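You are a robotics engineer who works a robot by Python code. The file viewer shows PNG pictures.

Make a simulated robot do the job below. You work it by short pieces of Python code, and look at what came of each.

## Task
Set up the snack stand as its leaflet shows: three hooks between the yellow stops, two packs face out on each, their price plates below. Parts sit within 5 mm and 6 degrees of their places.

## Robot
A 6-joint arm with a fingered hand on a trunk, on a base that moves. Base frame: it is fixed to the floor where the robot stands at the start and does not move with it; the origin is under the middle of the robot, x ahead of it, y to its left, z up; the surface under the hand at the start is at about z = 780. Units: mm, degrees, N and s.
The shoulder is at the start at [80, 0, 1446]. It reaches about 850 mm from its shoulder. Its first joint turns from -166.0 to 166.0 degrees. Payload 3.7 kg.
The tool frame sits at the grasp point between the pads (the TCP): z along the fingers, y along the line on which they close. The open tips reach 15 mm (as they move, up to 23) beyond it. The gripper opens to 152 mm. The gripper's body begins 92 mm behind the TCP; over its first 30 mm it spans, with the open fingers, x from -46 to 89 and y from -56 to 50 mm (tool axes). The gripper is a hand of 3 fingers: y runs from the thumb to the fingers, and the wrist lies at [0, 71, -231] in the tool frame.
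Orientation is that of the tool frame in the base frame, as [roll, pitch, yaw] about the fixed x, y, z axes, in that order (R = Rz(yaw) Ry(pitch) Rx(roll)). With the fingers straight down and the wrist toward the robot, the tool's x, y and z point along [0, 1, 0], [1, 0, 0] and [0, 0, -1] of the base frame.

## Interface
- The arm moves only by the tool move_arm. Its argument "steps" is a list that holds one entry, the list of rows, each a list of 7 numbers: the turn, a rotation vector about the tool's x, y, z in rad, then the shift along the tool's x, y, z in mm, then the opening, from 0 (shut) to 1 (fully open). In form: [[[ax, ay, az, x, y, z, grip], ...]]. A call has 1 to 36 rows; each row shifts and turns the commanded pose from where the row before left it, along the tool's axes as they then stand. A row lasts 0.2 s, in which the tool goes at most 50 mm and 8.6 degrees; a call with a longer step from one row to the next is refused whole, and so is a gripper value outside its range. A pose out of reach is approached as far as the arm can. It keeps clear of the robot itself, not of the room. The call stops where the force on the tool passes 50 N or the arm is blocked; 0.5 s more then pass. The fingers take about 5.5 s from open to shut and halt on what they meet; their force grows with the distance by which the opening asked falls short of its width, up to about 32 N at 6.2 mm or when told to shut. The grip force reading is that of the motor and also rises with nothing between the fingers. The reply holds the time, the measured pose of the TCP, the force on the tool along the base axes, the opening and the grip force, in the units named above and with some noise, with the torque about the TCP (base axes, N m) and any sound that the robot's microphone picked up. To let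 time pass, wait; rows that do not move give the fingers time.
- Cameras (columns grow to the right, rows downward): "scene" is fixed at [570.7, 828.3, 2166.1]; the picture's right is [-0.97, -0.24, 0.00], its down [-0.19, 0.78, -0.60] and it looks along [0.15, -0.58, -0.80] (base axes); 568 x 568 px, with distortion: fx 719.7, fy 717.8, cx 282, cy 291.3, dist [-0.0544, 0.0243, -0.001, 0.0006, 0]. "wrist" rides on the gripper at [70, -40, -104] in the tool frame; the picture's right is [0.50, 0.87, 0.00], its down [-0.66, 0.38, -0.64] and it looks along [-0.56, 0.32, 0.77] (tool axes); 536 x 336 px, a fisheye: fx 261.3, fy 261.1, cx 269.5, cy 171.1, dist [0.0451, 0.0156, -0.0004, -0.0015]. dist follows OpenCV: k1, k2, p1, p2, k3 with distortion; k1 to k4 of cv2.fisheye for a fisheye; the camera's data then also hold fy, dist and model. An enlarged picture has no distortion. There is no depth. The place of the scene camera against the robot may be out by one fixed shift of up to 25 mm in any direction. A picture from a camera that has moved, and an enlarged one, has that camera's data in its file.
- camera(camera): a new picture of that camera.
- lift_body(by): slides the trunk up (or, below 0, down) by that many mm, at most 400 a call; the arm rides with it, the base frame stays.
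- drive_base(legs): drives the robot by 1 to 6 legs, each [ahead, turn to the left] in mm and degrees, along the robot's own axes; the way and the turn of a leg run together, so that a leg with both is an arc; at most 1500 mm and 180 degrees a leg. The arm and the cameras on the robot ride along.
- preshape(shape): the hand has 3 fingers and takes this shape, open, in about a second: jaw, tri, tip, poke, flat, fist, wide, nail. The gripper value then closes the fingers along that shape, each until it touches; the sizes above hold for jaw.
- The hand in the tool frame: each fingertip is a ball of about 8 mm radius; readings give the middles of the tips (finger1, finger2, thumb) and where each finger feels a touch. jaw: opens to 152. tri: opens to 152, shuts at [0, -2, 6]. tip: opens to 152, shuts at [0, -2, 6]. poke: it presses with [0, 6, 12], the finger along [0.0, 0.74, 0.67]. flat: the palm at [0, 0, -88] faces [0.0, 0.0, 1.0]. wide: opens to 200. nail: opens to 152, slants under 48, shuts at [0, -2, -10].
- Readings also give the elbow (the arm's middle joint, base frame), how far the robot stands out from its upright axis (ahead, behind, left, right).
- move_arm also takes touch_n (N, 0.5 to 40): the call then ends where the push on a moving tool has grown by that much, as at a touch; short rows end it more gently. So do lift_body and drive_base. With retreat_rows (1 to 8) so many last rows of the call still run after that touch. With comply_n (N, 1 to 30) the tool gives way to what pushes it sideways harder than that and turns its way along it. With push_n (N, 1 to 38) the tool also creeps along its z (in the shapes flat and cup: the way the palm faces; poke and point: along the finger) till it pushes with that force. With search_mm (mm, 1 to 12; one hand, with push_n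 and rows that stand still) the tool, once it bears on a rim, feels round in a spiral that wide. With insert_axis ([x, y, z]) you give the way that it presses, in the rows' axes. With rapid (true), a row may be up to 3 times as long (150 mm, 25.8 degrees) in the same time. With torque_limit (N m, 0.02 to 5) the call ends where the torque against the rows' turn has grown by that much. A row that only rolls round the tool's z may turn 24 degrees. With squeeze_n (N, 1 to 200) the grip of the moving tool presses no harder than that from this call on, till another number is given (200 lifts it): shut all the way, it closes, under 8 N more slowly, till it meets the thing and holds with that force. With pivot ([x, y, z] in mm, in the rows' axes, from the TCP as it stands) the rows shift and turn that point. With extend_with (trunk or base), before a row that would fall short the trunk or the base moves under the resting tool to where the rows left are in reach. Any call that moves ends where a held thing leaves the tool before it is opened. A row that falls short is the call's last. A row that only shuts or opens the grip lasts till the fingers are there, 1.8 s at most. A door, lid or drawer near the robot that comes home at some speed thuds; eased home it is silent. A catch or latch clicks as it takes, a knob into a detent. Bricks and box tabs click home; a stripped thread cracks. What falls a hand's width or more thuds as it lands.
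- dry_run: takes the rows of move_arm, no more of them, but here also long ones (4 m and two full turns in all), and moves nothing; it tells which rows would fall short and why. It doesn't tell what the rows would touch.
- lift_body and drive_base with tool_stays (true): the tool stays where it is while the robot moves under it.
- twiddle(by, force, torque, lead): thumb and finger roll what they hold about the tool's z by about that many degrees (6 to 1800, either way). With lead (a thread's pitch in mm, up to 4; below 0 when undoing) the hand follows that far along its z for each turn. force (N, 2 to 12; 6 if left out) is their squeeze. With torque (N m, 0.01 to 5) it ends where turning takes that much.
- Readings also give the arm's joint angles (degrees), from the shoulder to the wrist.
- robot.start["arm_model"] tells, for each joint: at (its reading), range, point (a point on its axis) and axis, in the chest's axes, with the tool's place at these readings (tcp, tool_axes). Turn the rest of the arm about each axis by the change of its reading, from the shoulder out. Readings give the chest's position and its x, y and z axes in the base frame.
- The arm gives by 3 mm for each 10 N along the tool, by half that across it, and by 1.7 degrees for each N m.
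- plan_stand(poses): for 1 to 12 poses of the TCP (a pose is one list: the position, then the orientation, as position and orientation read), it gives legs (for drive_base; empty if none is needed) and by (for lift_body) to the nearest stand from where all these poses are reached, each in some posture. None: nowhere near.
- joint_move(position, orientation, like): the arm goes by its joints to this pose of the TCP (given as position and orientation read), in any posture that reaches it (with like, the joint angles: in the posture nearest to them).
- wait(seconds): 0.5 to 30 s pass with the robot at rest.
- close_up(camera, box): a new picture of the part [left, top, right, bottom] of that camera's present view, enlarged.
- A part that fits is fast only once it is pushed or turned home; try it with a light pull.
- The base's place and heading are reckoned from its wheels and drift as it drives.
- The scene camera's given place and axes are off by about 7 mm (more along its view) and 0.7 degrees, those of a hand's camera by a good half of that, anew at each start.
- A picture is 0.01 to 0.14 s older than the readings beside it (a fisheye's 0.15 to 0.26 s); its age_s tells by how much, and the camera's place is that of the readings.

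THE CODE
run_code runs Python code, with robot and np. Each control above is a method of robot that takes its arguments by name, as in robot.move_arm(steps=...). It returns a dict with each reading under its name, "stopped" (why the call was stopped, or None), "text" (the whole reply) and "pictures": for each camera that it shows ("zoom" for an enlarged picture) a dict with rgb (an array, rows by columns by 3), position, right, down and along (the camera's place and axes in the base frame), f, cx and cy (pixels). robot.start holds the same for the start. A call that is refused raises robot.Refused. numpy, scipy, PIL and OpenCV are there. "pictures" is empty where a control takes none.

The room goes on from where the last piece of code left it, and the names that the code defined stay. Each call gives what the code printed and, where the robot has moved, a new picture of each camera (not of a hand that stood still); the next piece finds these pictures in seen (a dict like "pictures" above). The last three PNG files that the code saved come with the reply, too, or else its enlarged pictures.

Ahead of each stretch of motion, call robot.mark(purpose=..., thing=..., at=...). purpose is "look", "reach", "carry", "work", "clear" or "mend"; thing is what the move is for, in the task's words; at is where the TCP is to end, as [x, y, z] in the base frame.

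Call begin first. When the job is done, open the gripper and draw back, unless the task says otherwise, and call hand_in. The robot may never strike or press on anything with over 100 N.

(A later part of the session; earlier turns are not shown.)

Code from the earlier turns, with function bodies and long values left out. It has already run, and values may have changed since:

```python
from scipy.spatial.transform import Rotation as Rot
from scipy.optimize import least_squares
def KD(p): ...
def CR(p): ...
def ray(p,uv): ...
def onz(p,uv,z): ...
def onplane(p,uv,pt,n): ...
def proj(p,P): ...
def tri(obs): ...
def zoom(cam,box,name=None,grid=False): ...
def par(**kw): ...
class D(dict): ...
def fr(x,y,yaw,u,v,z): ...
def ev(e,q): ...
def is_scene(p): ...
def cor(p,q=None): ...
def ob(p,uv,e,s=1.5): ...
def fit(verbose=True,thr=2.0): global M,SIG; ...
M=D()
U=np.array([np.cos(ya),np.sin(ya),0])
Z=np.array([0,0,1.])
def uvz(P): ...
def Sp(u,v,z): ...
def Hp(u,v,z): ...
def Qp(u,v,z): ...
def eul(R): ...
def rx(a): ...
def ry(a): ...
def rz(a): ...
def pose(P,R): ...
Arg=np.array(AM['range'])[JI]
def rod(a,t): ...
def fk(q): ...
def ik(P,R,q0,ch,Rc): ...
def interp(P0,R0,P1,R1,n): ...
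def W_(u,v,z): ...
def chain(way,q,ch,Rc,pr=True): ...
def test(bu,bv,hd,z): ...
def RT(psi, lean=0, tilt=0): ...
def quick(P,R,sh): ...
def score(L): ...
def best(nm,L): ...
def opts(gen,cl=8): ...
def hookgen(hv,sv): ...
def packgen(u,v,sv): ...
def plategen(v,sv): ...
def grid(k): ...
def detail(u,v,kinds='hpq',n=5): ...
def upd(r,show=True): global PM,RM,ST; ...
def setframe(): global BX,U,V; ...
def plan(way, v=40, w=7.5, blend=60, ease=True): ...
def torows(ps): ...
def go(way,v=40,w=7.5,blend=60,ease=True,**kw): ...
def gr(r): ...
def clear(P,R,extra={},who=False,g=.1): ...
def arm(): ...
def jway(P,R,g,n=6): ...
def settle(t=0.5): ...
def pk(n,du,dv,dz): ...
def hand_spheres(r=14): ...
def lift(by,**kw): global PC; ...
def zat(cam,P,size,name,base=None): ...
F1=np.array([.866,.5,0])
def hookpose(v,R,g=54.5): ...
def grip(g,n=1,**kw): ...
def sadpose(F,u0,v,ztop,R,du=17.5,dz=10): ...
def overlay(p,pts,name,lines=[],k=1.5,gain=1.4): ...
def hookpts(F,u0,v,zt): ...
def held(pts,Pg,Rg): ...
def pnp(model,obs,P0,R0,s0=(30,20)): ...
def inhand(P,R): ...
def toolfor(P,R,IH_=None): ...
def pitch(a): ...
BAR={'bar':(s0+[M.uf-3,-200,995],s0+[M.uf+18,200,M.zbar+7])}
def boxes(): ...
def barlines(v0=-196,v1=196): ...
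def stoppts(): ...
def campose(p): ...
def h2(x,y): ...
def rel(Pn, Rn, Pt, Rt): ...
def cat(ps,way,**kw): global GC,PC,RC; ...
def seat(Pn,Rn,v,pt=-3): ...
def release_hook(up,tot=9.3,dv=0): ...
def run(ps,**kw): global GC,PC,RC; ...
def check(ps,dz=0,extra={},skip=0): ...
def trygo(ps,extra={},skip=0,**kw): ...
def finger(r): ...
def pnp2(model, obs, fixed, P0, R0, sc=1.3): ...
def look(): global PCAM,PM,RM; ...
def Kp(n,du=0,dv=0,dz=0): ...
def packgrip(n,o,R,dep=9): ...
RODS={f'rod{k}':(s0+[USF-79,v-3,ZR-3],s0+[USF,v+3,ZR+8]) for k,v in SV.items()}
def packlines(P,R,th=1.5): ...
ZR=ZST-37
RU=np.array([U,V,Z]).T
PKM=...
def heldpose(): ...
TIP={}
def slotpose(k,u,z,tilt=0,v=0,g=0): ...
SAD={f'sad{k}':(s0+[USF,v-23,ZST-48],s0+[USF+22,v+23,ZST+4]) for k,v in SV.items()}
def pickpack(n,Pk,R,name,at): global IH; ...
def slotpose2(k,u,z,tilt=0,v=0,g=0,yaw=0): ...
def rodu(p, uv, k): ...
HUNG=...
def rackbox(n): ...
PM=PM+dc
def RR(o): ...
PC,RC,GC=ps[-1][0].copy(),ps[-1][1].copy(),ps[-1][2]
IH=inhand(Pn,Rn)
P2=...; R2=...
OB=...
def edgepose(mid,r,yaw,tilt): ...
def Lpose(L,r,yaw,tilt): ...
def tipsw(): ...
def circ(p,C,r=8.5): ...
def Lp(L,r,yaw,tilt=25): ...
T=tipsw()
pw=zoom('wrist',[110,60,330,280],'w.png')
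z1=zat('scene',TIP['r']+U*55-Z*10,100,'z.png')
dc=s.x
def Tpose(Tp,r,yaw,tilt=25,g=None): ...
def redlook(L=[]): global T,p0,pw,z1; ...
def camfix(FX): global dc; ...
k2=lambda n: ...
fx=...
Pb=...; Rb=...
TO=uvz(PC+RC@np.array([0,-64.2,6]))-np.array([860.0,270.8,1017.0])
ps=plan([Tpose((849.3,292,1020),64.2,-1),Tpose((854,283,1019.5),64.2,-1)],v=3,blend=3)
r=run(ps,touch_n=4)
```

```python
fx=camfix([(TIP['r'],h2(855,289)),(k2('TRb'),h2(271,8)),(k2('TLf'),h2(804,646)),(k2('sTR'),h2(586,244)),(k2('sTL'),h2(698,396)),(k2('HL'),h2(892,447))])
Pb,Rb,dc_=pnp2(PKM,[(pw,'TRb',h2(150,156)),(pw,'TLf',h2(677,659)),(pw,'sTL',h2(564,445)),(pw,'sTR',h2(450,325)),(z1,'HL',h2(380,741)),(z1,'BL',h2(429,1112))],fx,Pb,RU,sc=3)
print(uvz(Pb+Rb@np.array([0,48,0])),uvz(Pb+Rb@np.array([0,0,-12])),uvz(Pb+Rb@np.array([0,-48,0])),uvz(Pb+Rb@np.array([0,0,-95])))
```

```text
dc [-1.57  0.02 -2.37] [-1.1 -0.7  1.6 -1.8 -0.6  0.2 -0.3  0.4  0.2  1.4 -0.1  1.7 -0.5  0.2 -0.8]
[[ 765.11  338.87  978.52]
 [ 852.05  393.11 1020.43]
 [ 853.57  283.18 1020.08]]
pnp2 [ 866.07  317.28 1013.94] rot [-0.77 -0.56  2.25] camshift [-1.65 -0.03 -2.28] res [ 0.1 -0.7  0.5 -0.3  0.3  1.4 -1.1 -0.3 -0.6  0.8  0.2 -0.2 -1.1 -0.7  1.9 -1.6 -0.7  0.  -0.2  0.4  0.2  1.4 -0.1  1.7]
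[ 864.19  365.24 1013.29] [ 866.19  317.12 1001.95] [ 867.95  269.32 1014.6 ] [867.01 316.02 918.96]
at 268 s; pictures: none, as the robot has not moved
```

```python
TO=uvz(PC+RC@np.array([0,-64.2,6]))-np.array([853.8,283.1,1020.0]);print(TO)
def Mp(m,r,yaw=-1,tilt=35): return edgepose(W_(*(np.array(m)+TO)),r,yaw,tilt)
ps=plan([Tpose((852,283,1032),64.2,-1,26),Mp((858,320,1032),56,-1,34),Mp((871,317.3,1032),56),Mp((871.2,317.3,1023),56)],v=6,w=2.5,blend=[4,5,3])
print([clear(P-W_(*TO),R,{k:OB[k] for k in ('sad','r2','r2b','g1','g2','rod')},True,g) for P,R,g in ps]);check(ps)
r=run(ps,touch_n=4);assert not r['bad']
ps=[Mp(m,56) for m in [(870.8,317.3,1021),(869.8,317,1020),(868.8,316.3,1019.7),(868.2,315.8,1019.6)]]
r=run(ps,touch_n=4)
redlook()
```

```text
[-2.33  1.33  3.42]
[(8.4, 'r2', 14), (10.1, 'r2', 14), (13.8, 'r2', 14), (15.1, 'r2', 14), (13.8, 'L', 7), (11.8, 'rod', 0), (7.7, 'rod', 0), (5.9, 'rod', 0), (5.4, 'L', 8), (5.4, 'L', 8), (5.3, 'L', 8)]
rows 11 ikerr 0.0 margin (19.9, 1) minelbow 75 clear (6.9, 'L', 8, 10) elbowz 1104 qend [ -9.  36.  79. -59. -87. -87.]
stopped: None | t 270.7 uvz [ 844.37  318.8  1014.6 ] F [-0.29  0.42  0.3 ] T [0.01 0.02 0.  ] w 96.7 gf 0.0
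  tips [[49.0, 27.9, 6.5], [-49.3, 28.4, 5.6], [0.2, -57.0, 4.8]] q [-8.9, 36.0, 0.0, 79.3, -58.0, -85.9, -87.2] chest [222.5, 1.4, 1358.9] {"joints allow a turn about the tool's z of": [60.0, -70.0]}
  err [ 1.88 -0.29 -0.67] [0.16 0.21 0.68]
stopped: None | t 271.8 uvz [ 839.86  316.63 1010.1 ] F [0.18 0.08 0.  ] T [-0.01  0.01 -0.02] w 96.6 gf 0.1
  tips [[49.0, 27.9, 6.5], [-49.3, 28.4, 5.6], [0.2, -57.0, 4.8]] q [-8.9, 35.2, 0.0, 80.0, -58.1, -85.9, -87.0] chest [222.6, 1.4, 1358.9] {"joints allow a turn about the tool's z of": [60.0, -70.0]}
  err [ 0.37 -0.95 -1.77] [0.16 0.21 0.68]
stopped: None | t 272.3 uvz [ 839.9   316.54 1010.1 ] F [-0.09 -0.8  -0.2 ] T [ 0.03  0.01 -0.02] w 96.6 gf 0.1
  tips [[49.0, 27.9, 6.5], [-49.3, 28.4, 5.6], [0.2, -57.0, 4.8]] q [-8.9, 35.2, 0.0, 80.0, -58.1, -85.9, -87.0] chest [222.5, 1.5, 1358.9] {'mean force': [0.13, 0.43, 0.17]}
  cam-read [ 1.12 -0.06 -0.39] off(cam) [ 1.53 -1.11 -2.16] off(read) [ 0.41 -1.05 -1.77] [0.33 0.11 0.7 ]
[[ 796.92  316.6   969.77]
 [ 866.29  365.54 1019.33]
 [ 865.18  266.83 1019.32]]
at 272 s; pictures: scene, wrist, z.png, w2.png, z2.png
```

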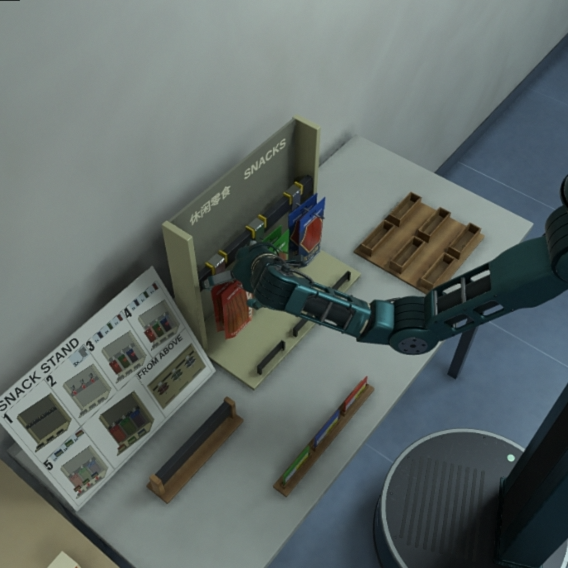

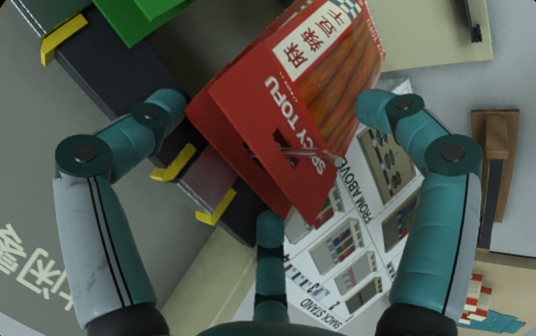

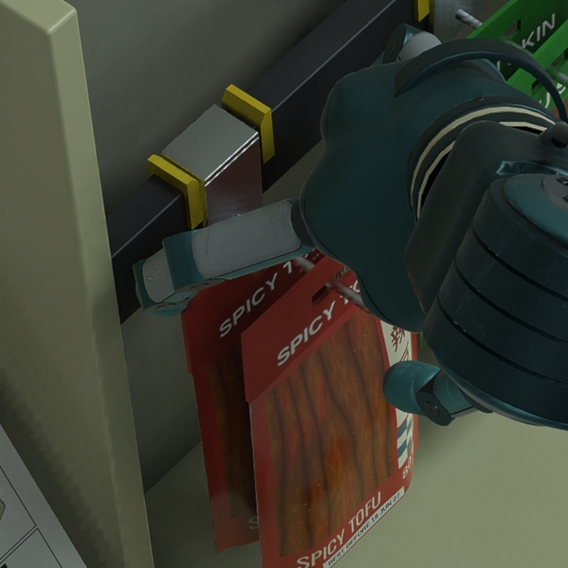

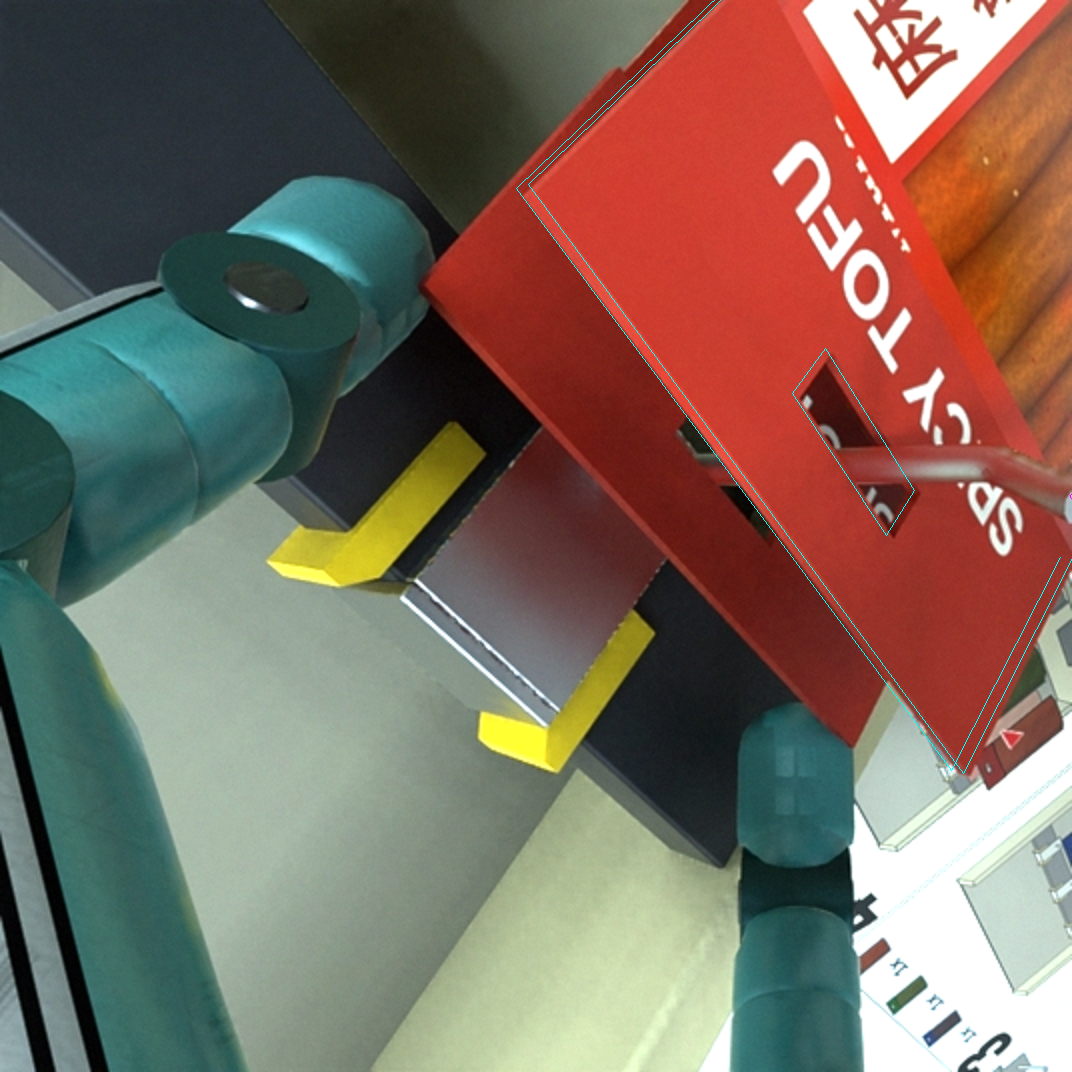

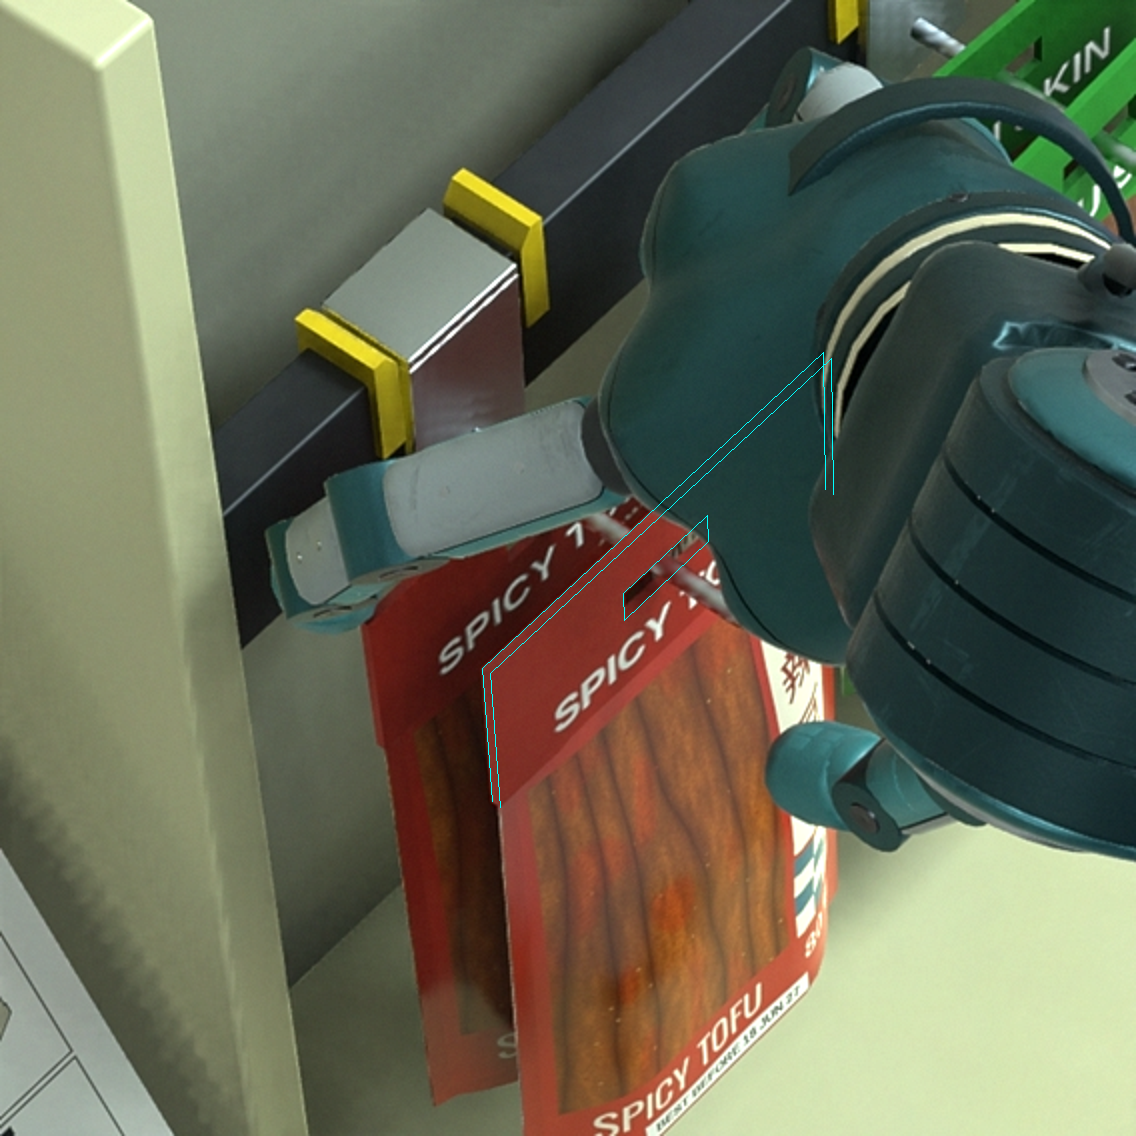

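```python
fx=camfix([(k2('TRb'),h2(523,196)),(k2('TLf'),h2(968,776)),(k2('sTR'),h2(796,398)),(k2('sTL'),h2(891,539)),(k2('sBL'),h2(919,497))])
Pb,Rb,dc_=pnp2(PKM,[(pw,'TRb',h2(420,289)),(pw,'TLf',h2(853,748)),(pw,'HR',h2(622,68)),(pw,'sTL',h2(771,548)),(pw,'sTR',h2(674,435)),(z1,'HL',h2(386,750)),(z1,'BL',h2(434,1107))],fx,Pb,RU,sc=3)
print(uvz(Pb+Rb@np.array([0,48,0])),uvz(Pb+Rb@np.array([0,0,-12])),uvz(Pb+Rb@np.array([0,-48,0])),uvz(Pb+Rb@np.array([0,0,-95])))
```

```text
dc [-1.64 -0.99 -2.22] [ 0.2 -0.1 -0.5  0.5  0.4  0.2 -0.1  0.5 -0.1 -1.2 -0.6 -0.1 -0.7]
[[ 796.84  315.59  969.91]
 [ 866.21  364.53 1019.48]
 [ 865.1   265.82 1019.47]]
pnp2 [ 861.17  318.29 1013.63] rot [-1.88 -1.59 -0.94] camshift [-1.72 -1.04 -2.17] res [-0.7 -1.2  0.1  0.4  0.3  1.  -0.3  0.4  0.7 -0.3 -0.8  0.7  0.6 -0.8  0.3  0.  -0.6  0.4  0.4  0.2 -0.2  0.5 -0.2 -1.2]
[ 861.98  366.25 1012.07] [ 861.5   317.89 1001.64] [ 860.37  270.32 1015.2 ] [863.77 315.15 918.72]
at 272 s; pictures: none, as the robot has not moved
```

```python
QV={'r':-104.9,'b':0.1,'g':104.8};HV={'r':130.,'g':0.,'b':-130.}
q0,ch,Rc=arm()
for k in 'rgb': print(k,uvz(Qp(0,QV[k],836.3)),uvz(Sp(14.6,HV[k],840)))
for dz in (0,60,-80):
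  for lean in (0,-10,-15,-20,-25):
    R=RT(120,lean);o=[]
    for P in [Qp(0,QV[k],829) for k in 'rgb']+[Sp(14.6,HV[k],831) for k in 'rgb']:
        m=[]
        for h in (0,55):
            q=np.array([0,20,70,-40,-90,-100.]);q,e,pts=ik(P+Z*h-R@(F1*3+[0,0,6]),R,q,ch+Z*dz,Rc)
            mg=np.minimum(q-Arg[:,0],Arg[:,1]-q);m.append((round(mg.min()),int(mg.argmin()),round(e)))
        o.append(min(m))
    print(dz,lean,o)
```

```text
r [540.99 280.03 836.3 ] [747.02 314.45 840.  ]
g [541.27 489.73 836.3 ] [747.02 184.45 840.  ]
b [541.13 385.03 836.3 ] [747.02  54.45 840.  ]
0 0 [(-5, 4, 0), (-4, 4, 0), (-8, 4, 0), (18, 4, 0), (20, 4, 0), (28, 4, 0)]
0 -10 [(-1, 4, 0), (-2, 4, 0), (-5, 4, 0), (19, 4, 0), (21, 4, 0), (27, 4, 0)]
0 -15 [(1, 4, 0), (0, 4, 0), (-3, 4, 0), (20, 4, 0), (22, 4, 0), (27, 4, 0)]
0 -20 [(4, 4, 0), (2, 4, 0), (0, 4, 0), (21, 4, 0), (22, 4, 0), (27, 4, 0)]
0 -25 [(7, 4, 0), (5, 4, 0), (3, 4, 0), (23, 4, 0), (23, 4, 0), (27, 4, 0)]
60 0 [(4, 4, 0), (6, 4, 0), (1, 4, 0), (11, 2, 13), (30, 4, 0), (38, 4, 0)]
60 -10 [(9, 4, 0), (8, 4, 0), (5, 4, 0), (30, 4, 0), (32, 4, 0), (38, 4, 0)]
60 -15 [(13, 4, 0), (10, 4, 0), (8, 4, 0), (31, 4, 0), (33, 4, 0), (39, 4, 0)]
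60 -20 [(16, 4, 0), (13, 4, 0), (11, 4, 0), (33, 4, 0), (34, 4, 0), (39, 4, 0)]
60 -25 [(20, 4, 0), (16, 4, 0), (15, 4, 0), (35, 4, 0), (35, 4, 0), (39, 4, 0)]
-80 0 [(-16, 4, 0), (-15, 4, 0), (-19, 4, 0), (7, 4, 0), (9, 4, 0), (15, 4, 0)]
-80 -10 [(-16, 4, 0), (-14, 4, 0), (-17, 4, 0), (7, 4, 0), (8, 4, 0), (13, 4, 0)]
-80 -15 [(-15, 4, 0), (-13, 4, 0), (-16, 4, 0), (7, 4, 0), (8, 4, 0), (13, 4, 0)]
-80 -20 [(-13, 4, 0), (-11, 4, 0), (-15, 4, 0), (8, 4, 0), (8, 4, 0), (13, 4, 0)]
-80 -25 [(-11, 4, 0), (-9, 4, 0), (-12, 4, 0), (8, 4, 0), (9, 4, 0), (12, 4, 0)]
at 272 s; pictures: none, as the robot has not moved
```

```python
RP=RT(120,-12)
def plategrip(k,dep=7.5,dv=0): return Qp(0,QV[k]+dv,836.3-dep)-RP@(F1*3+[0,0,6])
Pk=plategrip('r')
ps=plan([Mp((870,315.8,1021),56),Mp((868,315.8,1035),56),Mp((790,315.8,1038),46,3,26)],v=14,w=4,blend=[1.5,4])
print([clear(P-W_(*TO),R,{k:OB[k] for k in ('sad','r2','r2b','g1','g2','rod')},True,g) for P,R,g in ps]);check(ps)
print([uvz(P+R@np.array([0,-8-76*g,6])-W_(*TO)).round(0).tolist() for P,R,g in ps])
robot.mark(purpose='clear',thing='first red pack',at=list(ps[-1][0]))
r=run(ps,squeeze_n=21);assert not r['bad']
robot.mark(purpose='reach',thing='red price plate',at=list(Pk))
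r=lift(60,tool_stays=True)
print(uvz(PM-PC))
z1=zat('scene',TIP['r']+U*45-Z*55,100,'z.png')
L=packlines(W_(861.7,314.65,ZR+13),RU,1)+packlines(W_(837.7,314.65,ZR+13),RU,1)
overlay(z1,[], 'z2.png',L,k=2)
z2=zat('scene',Qp(0,0,815),130,'z3.png')
```

```text
[(7.4, 'L', 8), (6.2, 'rod', 0), (6.4, 'rod', 0), (13.4, 'r2', 7), (13.7, 'r2', 14), (19.4, 'r2', 14), (28.9, 'r2', 14), (36.3, 'r2', 14), (38.3, 'rod', 14)]
rows 9 ikerr 0.0 margin (14.8, 8) minelbow 79 clear (8.9, 'L', 8, 0) elbowz 1086 qend [ -12.   31.   99.  -55. -100. -105.]
[[869.0, 267.0, 1023.0], [868.0, 267.0, 1032.0], [857.0, 269.0, 1035.0], [844.0, 270.0, 1036.0], [831.0, 272.0, 1036.0], [818.0, 273.0, 1037.0], [805.0, 275.0, 1037.0], [796.0, 276.0, 1038.0], [792.0, 276.0, 1038.0]]
stopped: None | t 274.6 uvz [ 765.72  313.32 1036.2 ] F [-0.3  0.2 -0.3] T [ 0.01  0.01 -0.03] w 75.3 gf 0.1
  tips [[39.9, 23.4, 5.9], [-40.0, 22.8, 6.3], [-0.3, -46.5, 6.7]] q [-11.3, 31.0, 0.0, 99.4, -54.3, -99.7, -105.3] chest [222.3, 1.5, 1358.9] {"joints allow a turn about the tool's z of": [20.0, -70.0]}
  err [ 1.32 -2.59 -0.53] [-0.02 -0.12  0.56]
stopped: None | t 276.1 uvz [ 766.21  314.19 1035.2 ] F [-0.21  0.24  0.1 ] T [-0.03 -0.03 -0.03] w 75.7 gf 0.1
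  tips [[39.9, 23.4, 5.9], [-40.0, 22.8, 6.3], [-0.3, -46.5, 6.7]] q [-11.3, 26.5, 0.0, 92.9, -53.3, -93.2, -96.4] chest [222.7, 0.9, 1418.7] {}
[ 1.82 -1.72 -1.53]
at 276 s; pictures: scene, wrist, z.png, z2.png, z3.png
```

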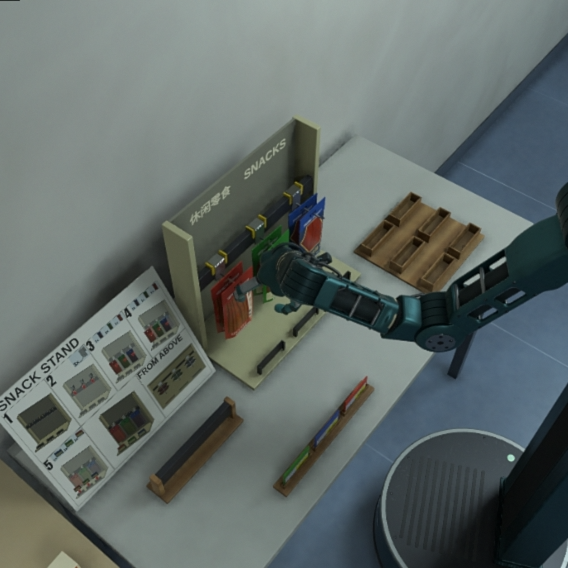

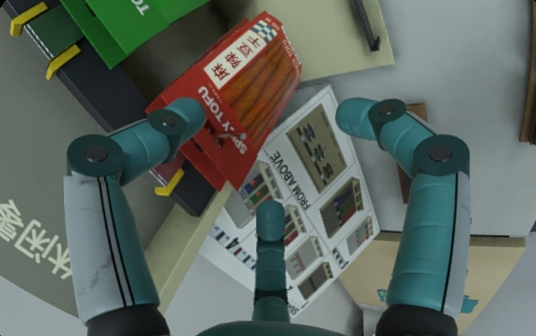

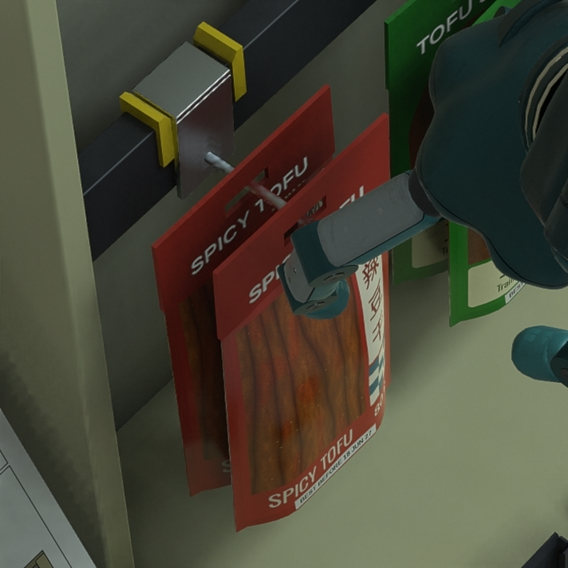

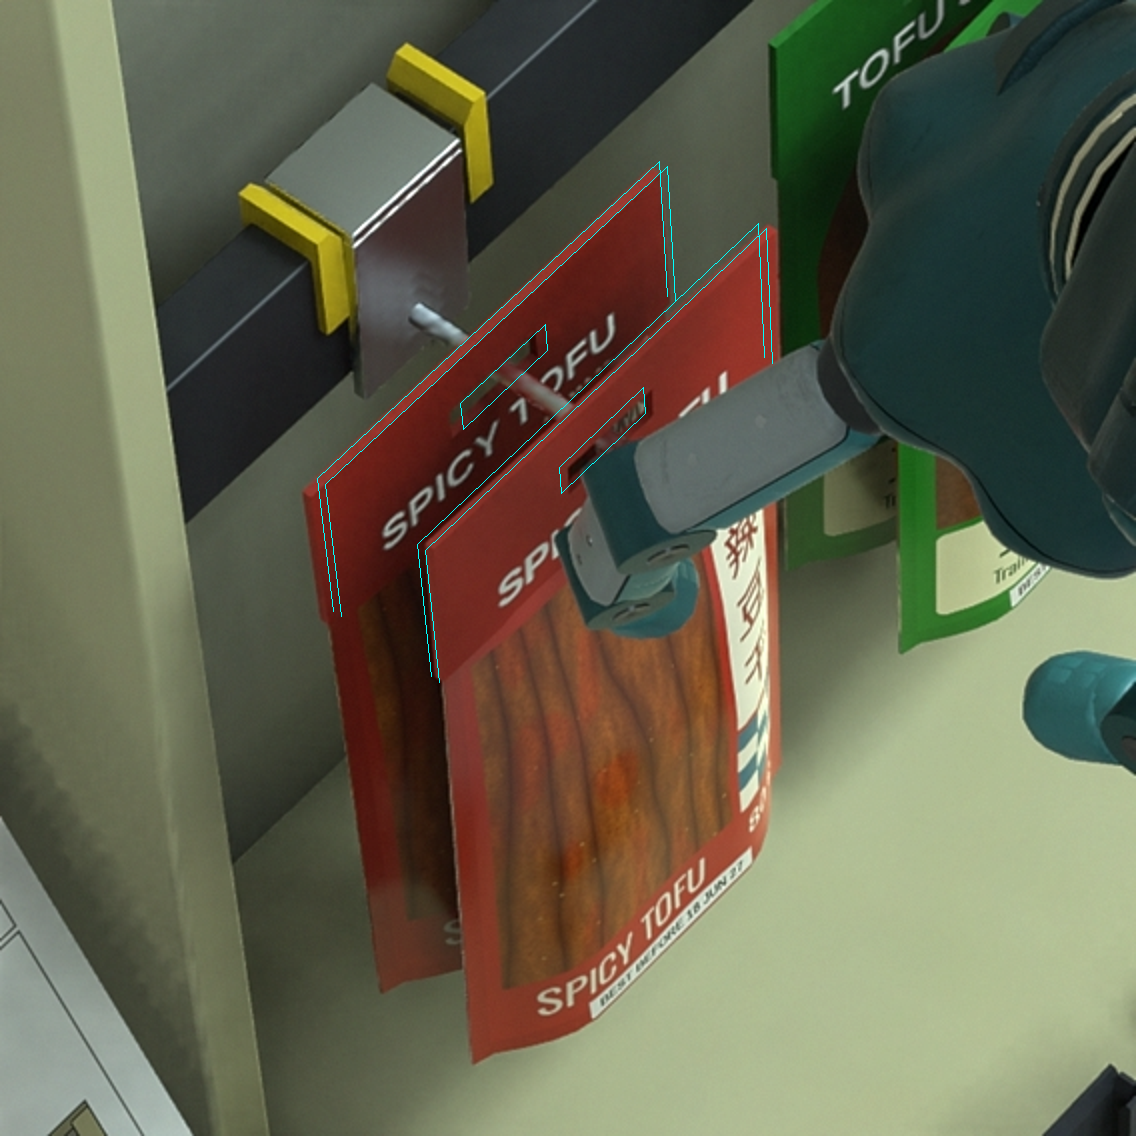

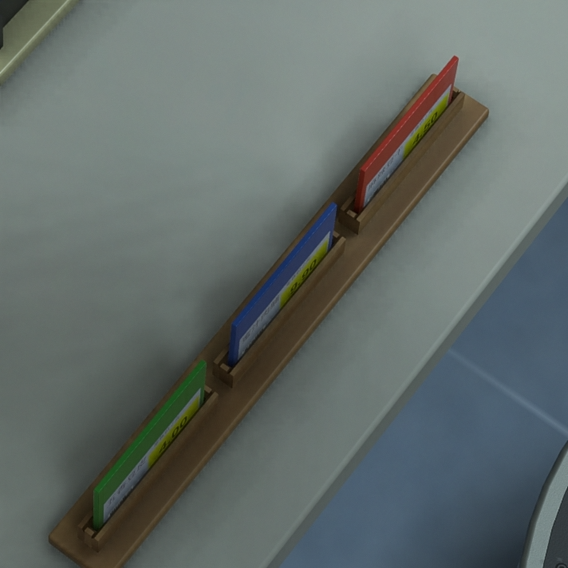

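```python
EX={**BAR,**SAD,**RODS,**HUNG,'plates':(np.array([538,238,782.]),np.array([544,532,837.]))}
ps=plan([(W_(570,285,900),RT(122,-11,3),gr(22)),(Pk+Z*34,RP,gr(22))],v=36,blend=50)
assert trygo(ps,extra=EX)
p0=look()
def platelines(P,R,th=1.5,h=50,w=40.5):
    return [[P+R@np.array([du,a,b]) for a,b in[(w,-h),(w,0),(-w,0),(-w,-h),(w,-h)]] for du in(-th,th)]
pw=zoom('wrist',[180,30,370,220],'w.png')
overlay(pw,[], 'w2.png',platelines(Qp(0,QV['r'],836.3),RU),k=2)
```

```text
rows 11 ikerr 0.0 margin (12.5, 7) minelbow 94 clear (15.4, 'plates', 14, 10) elbowz 1077 qend [ -13.   -2.  106.  -31. -101.  -88.]
every row is in reach
stopped: None | t 278.7 uvz [544.95 275.02 868.2 ] F [-0.27 -0.88  0.1 ] T [-0.01 -0.01  0.04] w 26.5 gf 0.0
  tips [[19.2, 10.9, 5.5], [-19.4, 11.2, 6.2], [-0.4, -22.0, 6.5]] q [-11.7, -2.2, 0.0, 106.7, -30.5, -99.8, -89.8] chest [222.9, 0.9, 1418.7] {"joints allow a turn about the tool's z of": [20.0, -70.0]}
  err [ 0.96 -3.76 -0.47] [ 0.13 -0.08  0.67]
stopped: None | t 279.2 uvz [545.04 275.06 868.6 ] F [-0.41 -0.07 -0.3 ] T [ 0.01 -0.03 -0.02] w 27.5 gf 0.1
  tips [[19.2, 10.9, 5.5], [-19.4, 11.2, 6.2], [-0.4, -22.0, 6.5]] q [-11.7, -2.2, 0.0, 106.8, -30.5, -99.8, -89.9] chest [222.8, 0.8, 1418.7] {'mean force': [-0.36, -0.24, 0.0]}
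  cam-read [ 2.03 -1.15 -0.13] off(cam) [ 3.08 -4.87 -0.2 ] off(read) [ 1.05 -3.72 -0.07] [ 0.11 -0.2   0.72]
at 279 s; pictures: scene, wrist, w.png, w2.png
```

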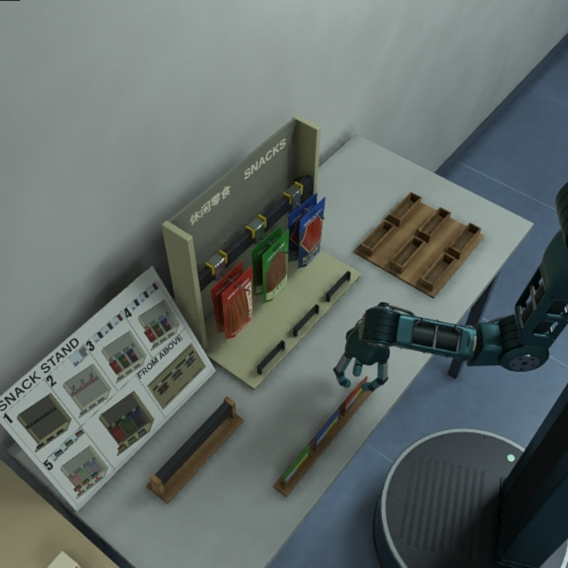

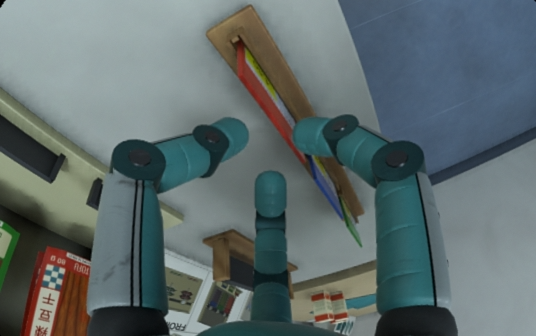

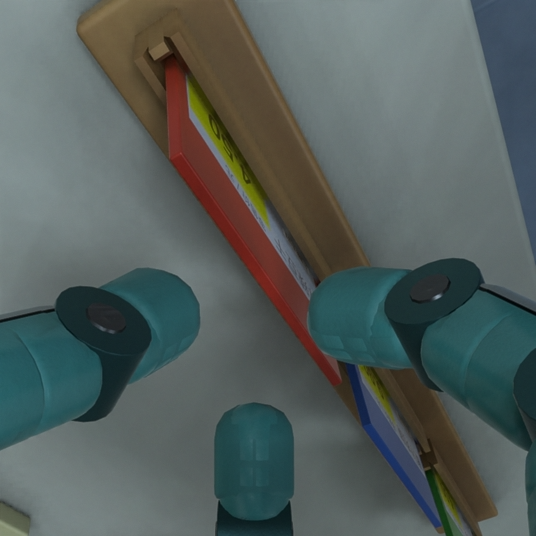

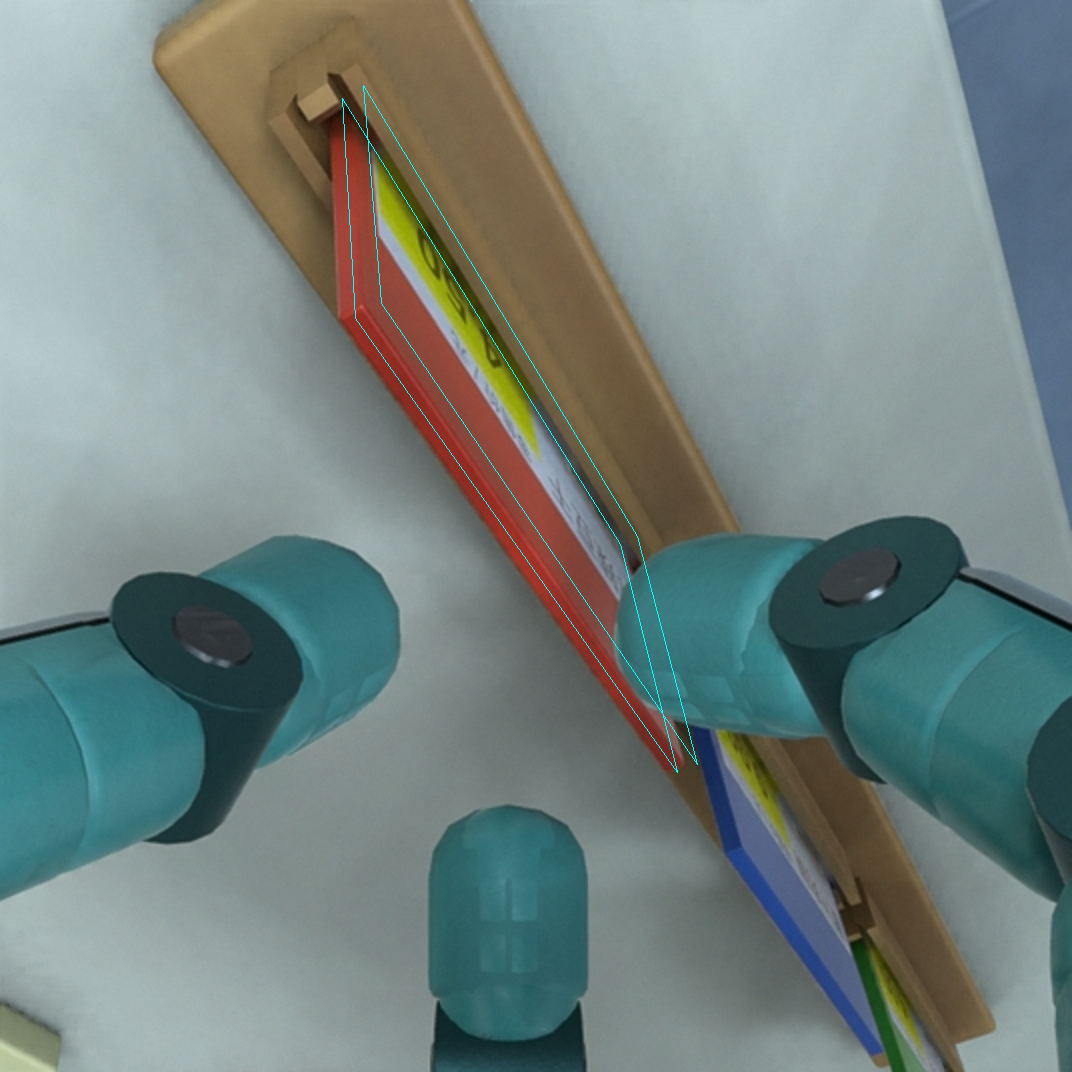

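```python
PLM={'TRb':(1.5,-40.3,0),'TRf':(-1.5,-40.3,0),'TLb':(1.5,40.3,0),'TLf':(-1.5,40.3,0)}
def shiftfit(obs,sig=2.):
    c=cor(pw);s=least_squares(lambda d:np.concatenate([proj(c,X-d)-np.array(uv) for X,uv in obs]+[d/sig]),np.zeros(3));print('dc',uvz(s.x),s.fun.round(1));return s.x
RC=rod(Z,np.radians(0.68))@RC
def pickplate(k,obs,name):
    global IH,PM
    C=Qp(0,QV[k],836.3)
    dc=shiftfit([(C+RU@np.array(PLM[n]),uv) for n,uv in obs]);OFF=PC-(PM+dc);print('OFF',uvz(OFF))
    assert np.linalg.norm(dc)<6
    Pk=Qp(0,QV[k],836.3-7.5)-RP@(F1*2.8+[0,0,6])
    r=run(plan([(Pk+OFF+Z*16,RP,GC),(Pk+OFF,RP,GC)],v=14,blend=8));assert not r['bad']
    r=run([(PC,RC,0)]*3,squeeze_n=16);assert not r['bad']
    IH=(RP.T@(C-Pk),RP.T@RU)
    robot.mark(purpose='carry',thing=name,at=list(Sp(14.6+2.8,HV[k],838)))
    r=run(plan([(PC+Z*36,RC,0)],v=12));assert not r['bad']
pickplate('r',[('TRb',h2(338,320)),('TRf',h2(364,305)),('TLb',h2(668,772)),('TLf',h2(687,765))],'red price plate')
p0=look()
pw=zoom('wrist',[180,50,370,240],'w.png')
Pn,Rn=heldpose()
overlay(pw,[], 'w2.png',platelines(Pn,Rn)[:1],k=2)
z1=zat('scene',Pn-Z*25,70,'z.png')
overlay(z1,platelines(Pn,Rn)[0], 'z2.png',[],k=2)
```

```text
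dc [-1.23  1.17 -0.49] [ 0.4 -0.1  0.5 -0.4 -0.8  0.7 -0.4  0.  -0.3  0.8 -0.2]
OFF [-1.85  3.7   0.69]
stopped: None | t 280.6 uvz [544.01 279.74 836.7 ] F [-0.17  0.14  0.4 ] T [ 0.01 -0.02  0.  ] w 27.5 gf 0.1
  tips [[19.2, 10.9, 5.5], [-19.4, 11.2, 6.2], [-0.4, -22.0, 6.5]] q [-12.6, -2.2, 0.0, 99.4, -30.1, -94.2, -85.0] chest [222.7, 0.9, 1418.7] {"joints allow a turn about the tool's z of": [40.0, -70.0]}
  err [ 2.07 -2.75  1.34] [0.08 0.01 0.27]
stopped: None | t 282.3 uvz [543.51 279.63 836.3 ] F [-0.72 -0.09  0.6 ] T [-0.01  0.03 -0.03] w 4.1 gf 16.4
  tips [[8.6, 4.4, 6.1], [-6.3, 3.2, 4.8], [0.6, -7.1, 4.0]] q [-12.6, -2.3, 0.0, 99.4, -30.1, -94.1, -84.9] chest [222.6, 0.9, 1418.7] {'mean force': [-0.07, 0.16, 0.11], 'touch': [[5.6, 3.1, 6.2], [-2.4, 3.3, 5.2], None], "joints allow a turn about the tool's z of": [40.0, -70.0]}
  err [ 1.57 -2.85  0.94] [0.08 0.01 0.27]
stopped: None | t 283.9 uvz [542.59 278.47 871.  ] F [-0.51 -0.33  0.2 ] T [ 0.03 -0.03  0.  ] w 3.9 gf 15.6
  tips [[8.6, 4.4, 6.1], [-6.3, 3.2, 4.8], [0.6, -7.1, 4.0]] q [-12.7, -2.1, 0.0, 107.1, -30.7, -100.9, -88.8] chest [222.7, 0.8, 1418.7] {'touch': [[5.7, 2.9, 6.4], [-2.0, 3.0, 5.1], [0.3, -2.7, 5.3]], "joints allow a turn about the tool's z of": [20.0, -70.0]}
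  err [ 0.66 -4.01 -0.36] [-0.01 -0.04  0.26]
stopped: None | t 284.4 uvz [542.74 278.64 870.9 ] F [ 0.04 -0.09  0.  ] T [-0.   -0.02 -0.01] w 3.9 gf 15.7
  tips [[8.6, 4.4, 6.1], [-6.3, 3.2, 4.8], [0.6, -7.1, 4.0]] q [-12.7, -2.1, 0.0, 107.0, -30.7, -100.8, -88.8] chest [222.8, 0.9, 1418.7] {'mean force': [-0.42, -0.21, -0.35], 'touch': [[4.6, 2.6, 5.4], [-1.9, 3.7, 4.9], [0.6, -2.5, 5.0]]}
  cam-read [ 1.01 -1.37  1.18] off(cam) [ 1.81 -5.21  0.72] off(read) [ 0.8  -3.84 -0.46] [ 0.14 -0.28  0.16]
at 284 s; pictures: scene, wrist, w2.png, z.png, z2.png
```

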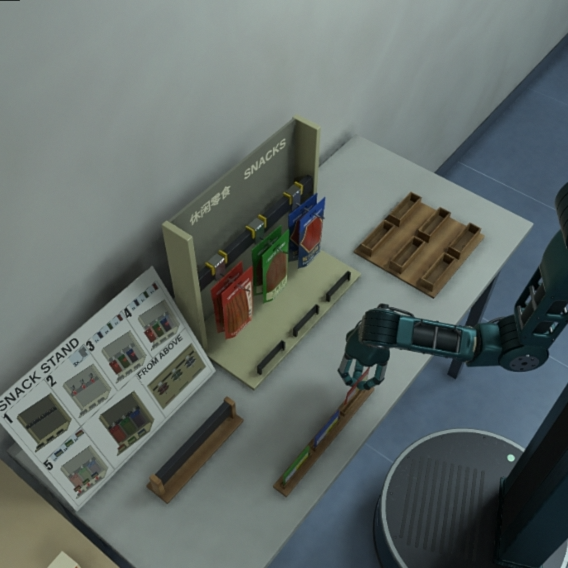

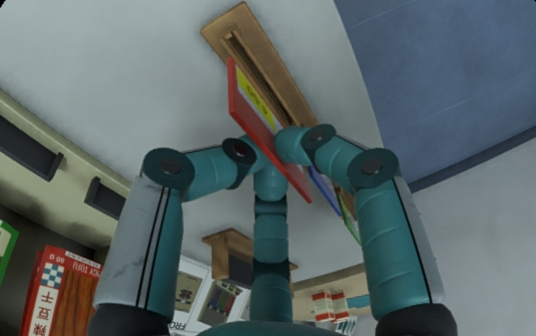

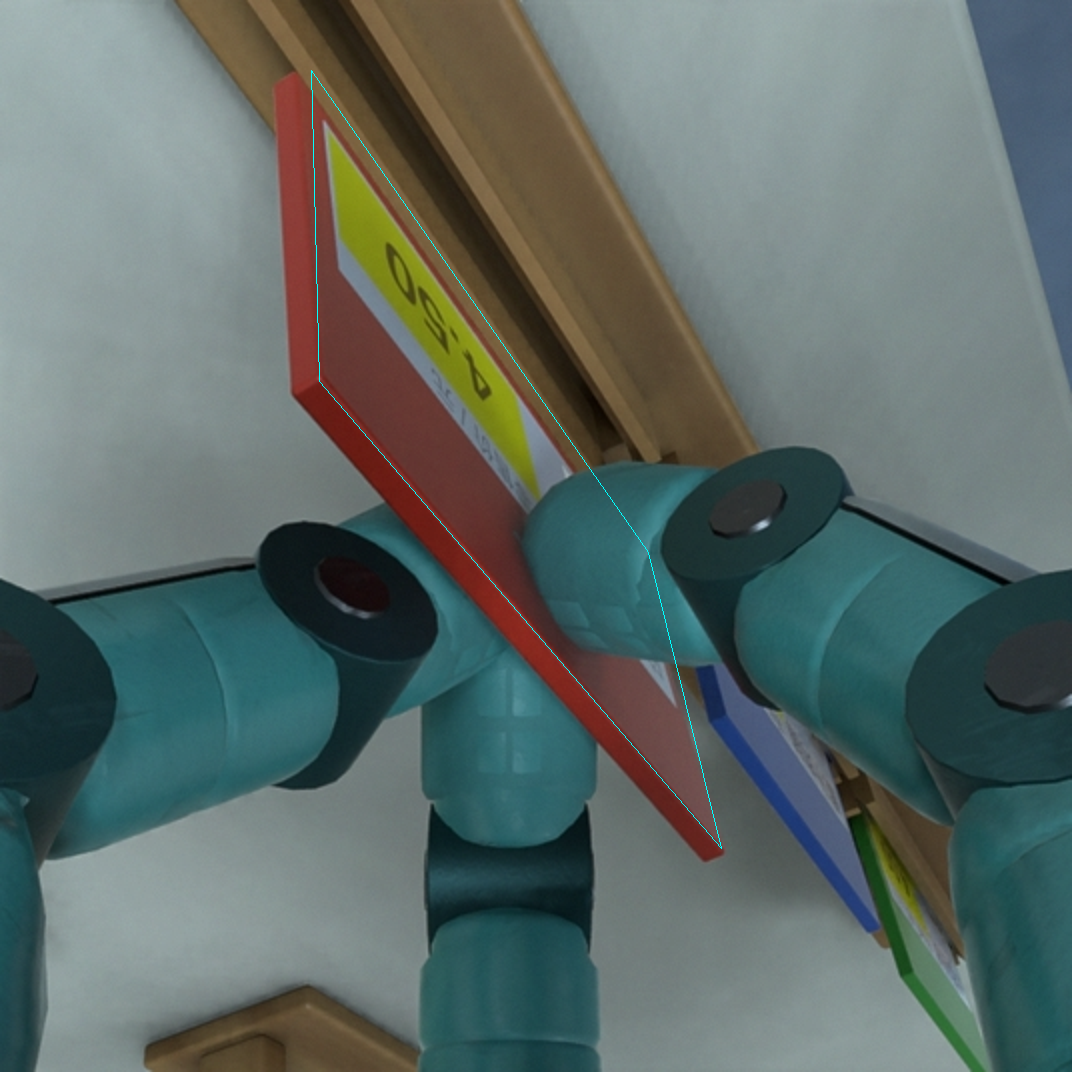

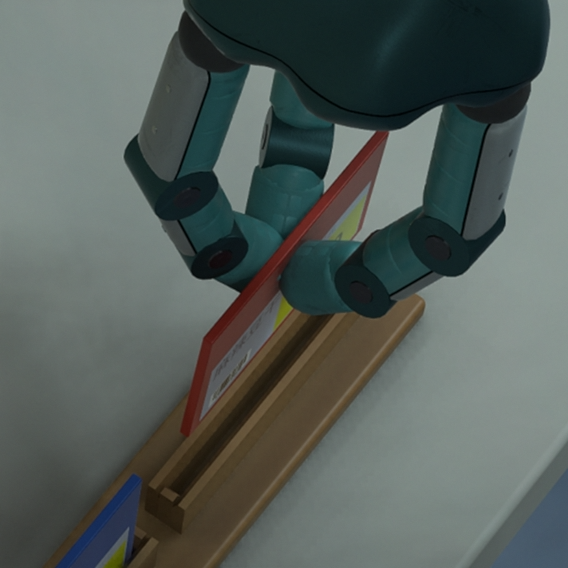

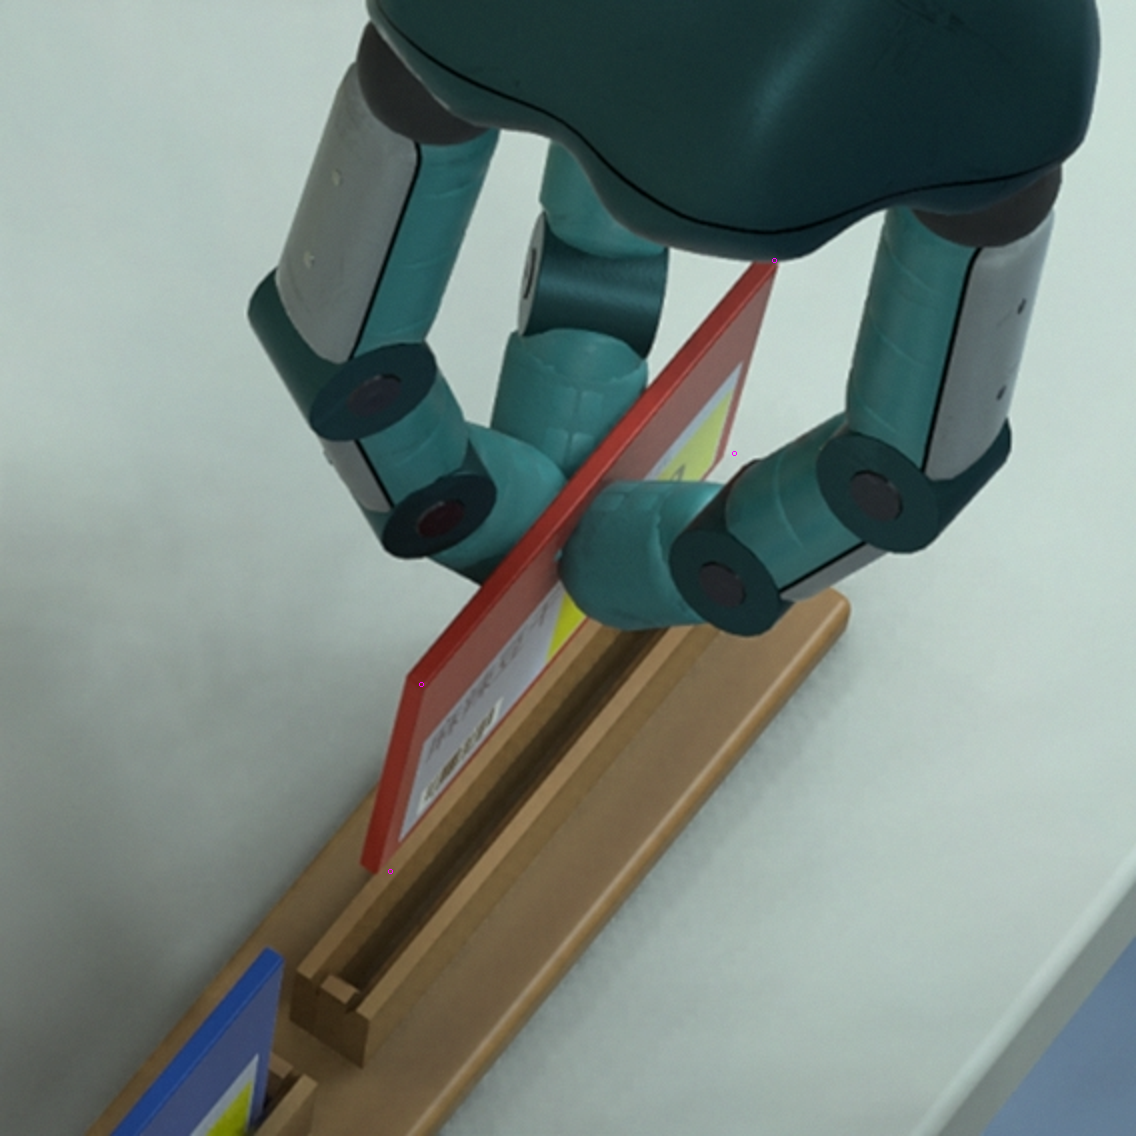

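```python
PLM={a+b+c:(u,v,z) for a,z in(('T',0),('B',-50)) for b,v in(('R',-40.2),('L',40.2)) for c,u in(('f',-1.5),('b',1.5))}
Pn,Rn=pnp(PLM,[(pw,'TRb',h2(291,396)),(pw,'TRf',h2(321,378)),(pw,'TLb',h2(703,863)),(pw,'TLf',h2(725,853)),(pw,'BRb',h2(274,84)),(pw,'BRf',h2(297,70)),(z1,'TLb',h2(407,677)),(z1,'BLb',h2(360,866)),(z1,'BLf',h2(376,875)),(z1,'BRf',h2(723,459)),(z1,'TRf',h2(780,260))],Pn,Rn)
IH=inhand(Pn,Rn)
RS=rod(Z,np.radians(M.syaw))
OFF=PC-PM
Pt,Rt=toolfor(Sp(14.6,HV['r'],877),RS);Pt=Pt+OFF*0.7;print(uvz(Pt))
ps=plan([(PC+Z*22+U*35,RC,0),(Pt+Z*14-U*22,Rt,0),(Pt,Rt,0)],v=28,blend=[30,20])
assert trygo(ps,extra=EX)
def holdlines(k):
    v=HV[k];zt=M.zb+M.hh
    return [[Sp(a,v+b,zt) for a,b in[(M.uh0,-M.hw),(M.uh0,M.hw),(M.uh1,M.hw),(M.uh1,-M.hw),(M.uh0,-M.hw)]]]
def platelook(k,box=[190,40,360,210],draw=True):
    global p0,pw,z1,Pn,Rn
    p0=look();pw=zoom('wrist',box,'w.png');Pn,Rn=heldpose();print('plate',uvz(Pn),uvz(np.degrees(Rot.from_matrix(Rn@RS.T).as_rotvec())))
    overlay(pw,holdlines(k)[0], 'w2.png',[],k=2,gain=2.2)
    z1=zat('scene',Sp(14.6,HV[k],825),64,'z.png')
    overlay(z1,holdlines(k)[0]+platelines(Pn,Rn)[0], 'z2.png',[],k=2,gain=1.9)
platelook('r')
```

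```text
pnp [540.72 278.45 873.15] rot(u,v,z) [ 0.64 -1.86  0.35] res [-0.4 -0.7  0.6 -1.1 -1.6 -4.7 -1.1 -4.4  3.1  5.5  3.7  4.3 -0.3 -2.5  2.6 -5.1  3.9 -3.1  0.3 -1.9 -3.4  2.7] sig [0.1  0.08 0.13 0.13 0.15 0.1 ]
[748.74 316.89 875.34]
rows 10 ikerr 0.0 margin (12.6, 1) minelbow 50 clear (9.8, 'rodr', 21, 9) elbowz 1077 qend [ -2.  36.  50. -29. -81. -90.]
every row is in reach
stopped: None | t 286.8 uvz [750.58 312.57 873.4 ] F [ 0.08  0.58 -0.5 ] T [0.01 0.04 0.01] w 3.9 gf 16.3
  tips [[8.6, 4.4, 6.1], [-6.3, 3.2, 4.8], [0.6, -7.1, 4.0]] q [-1.3, 36.1, 0.0, 50.4, -29.2, -80.7, -90.0] chest [222.7, 0.8, 1418.7] {'touch': [[5.2, 2.3, 5.7], [-2.3, 2.9, 4.9], [2.0, -2.7, 5.4]], "joints allow a turn about the tool's z of": [30.0, -70.0]}
  err [ 1.84 -4.32 -1.94] [ 0.15 -0.21  0.07]
stopped: None | t 287.3 uvz [750.41 312.71 873.2 ] F [ 0.32 -0.73 -0.5 ] T [ 0.02  0.03 -0.02] w 3.9 gf 16.4
  tips [[8.6, 4.4, 6.1], [-6.3, 3.2, 4.8], [0.6, -7.1, 4.0]] q [-1.3, 36.0, 0.0, 50.5, -29.2, -80.8, -90.0] chest [222.9, 0.8, 1418.7] {'mean force': [0.19, 0.4, -0.07], 'touch': [[5.5, 2.7, 6.8], [-1.8, 3.5, 5.7], [1.6, -3.0, 5.0]]}
  cam-read [ 2.2  -0.61  0.42] off(cam) [ 3.87 -4.79 -1.72] off(read) [ 1.67 -4.18 -2.14] [ 0.12 -0.36  0.07]
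plate [749.62 313.3  874.76] [ 0.12 -0.36  0.07]
at 287 s; pictures: scene, wrist, w2.png, z.png, z2.png
```

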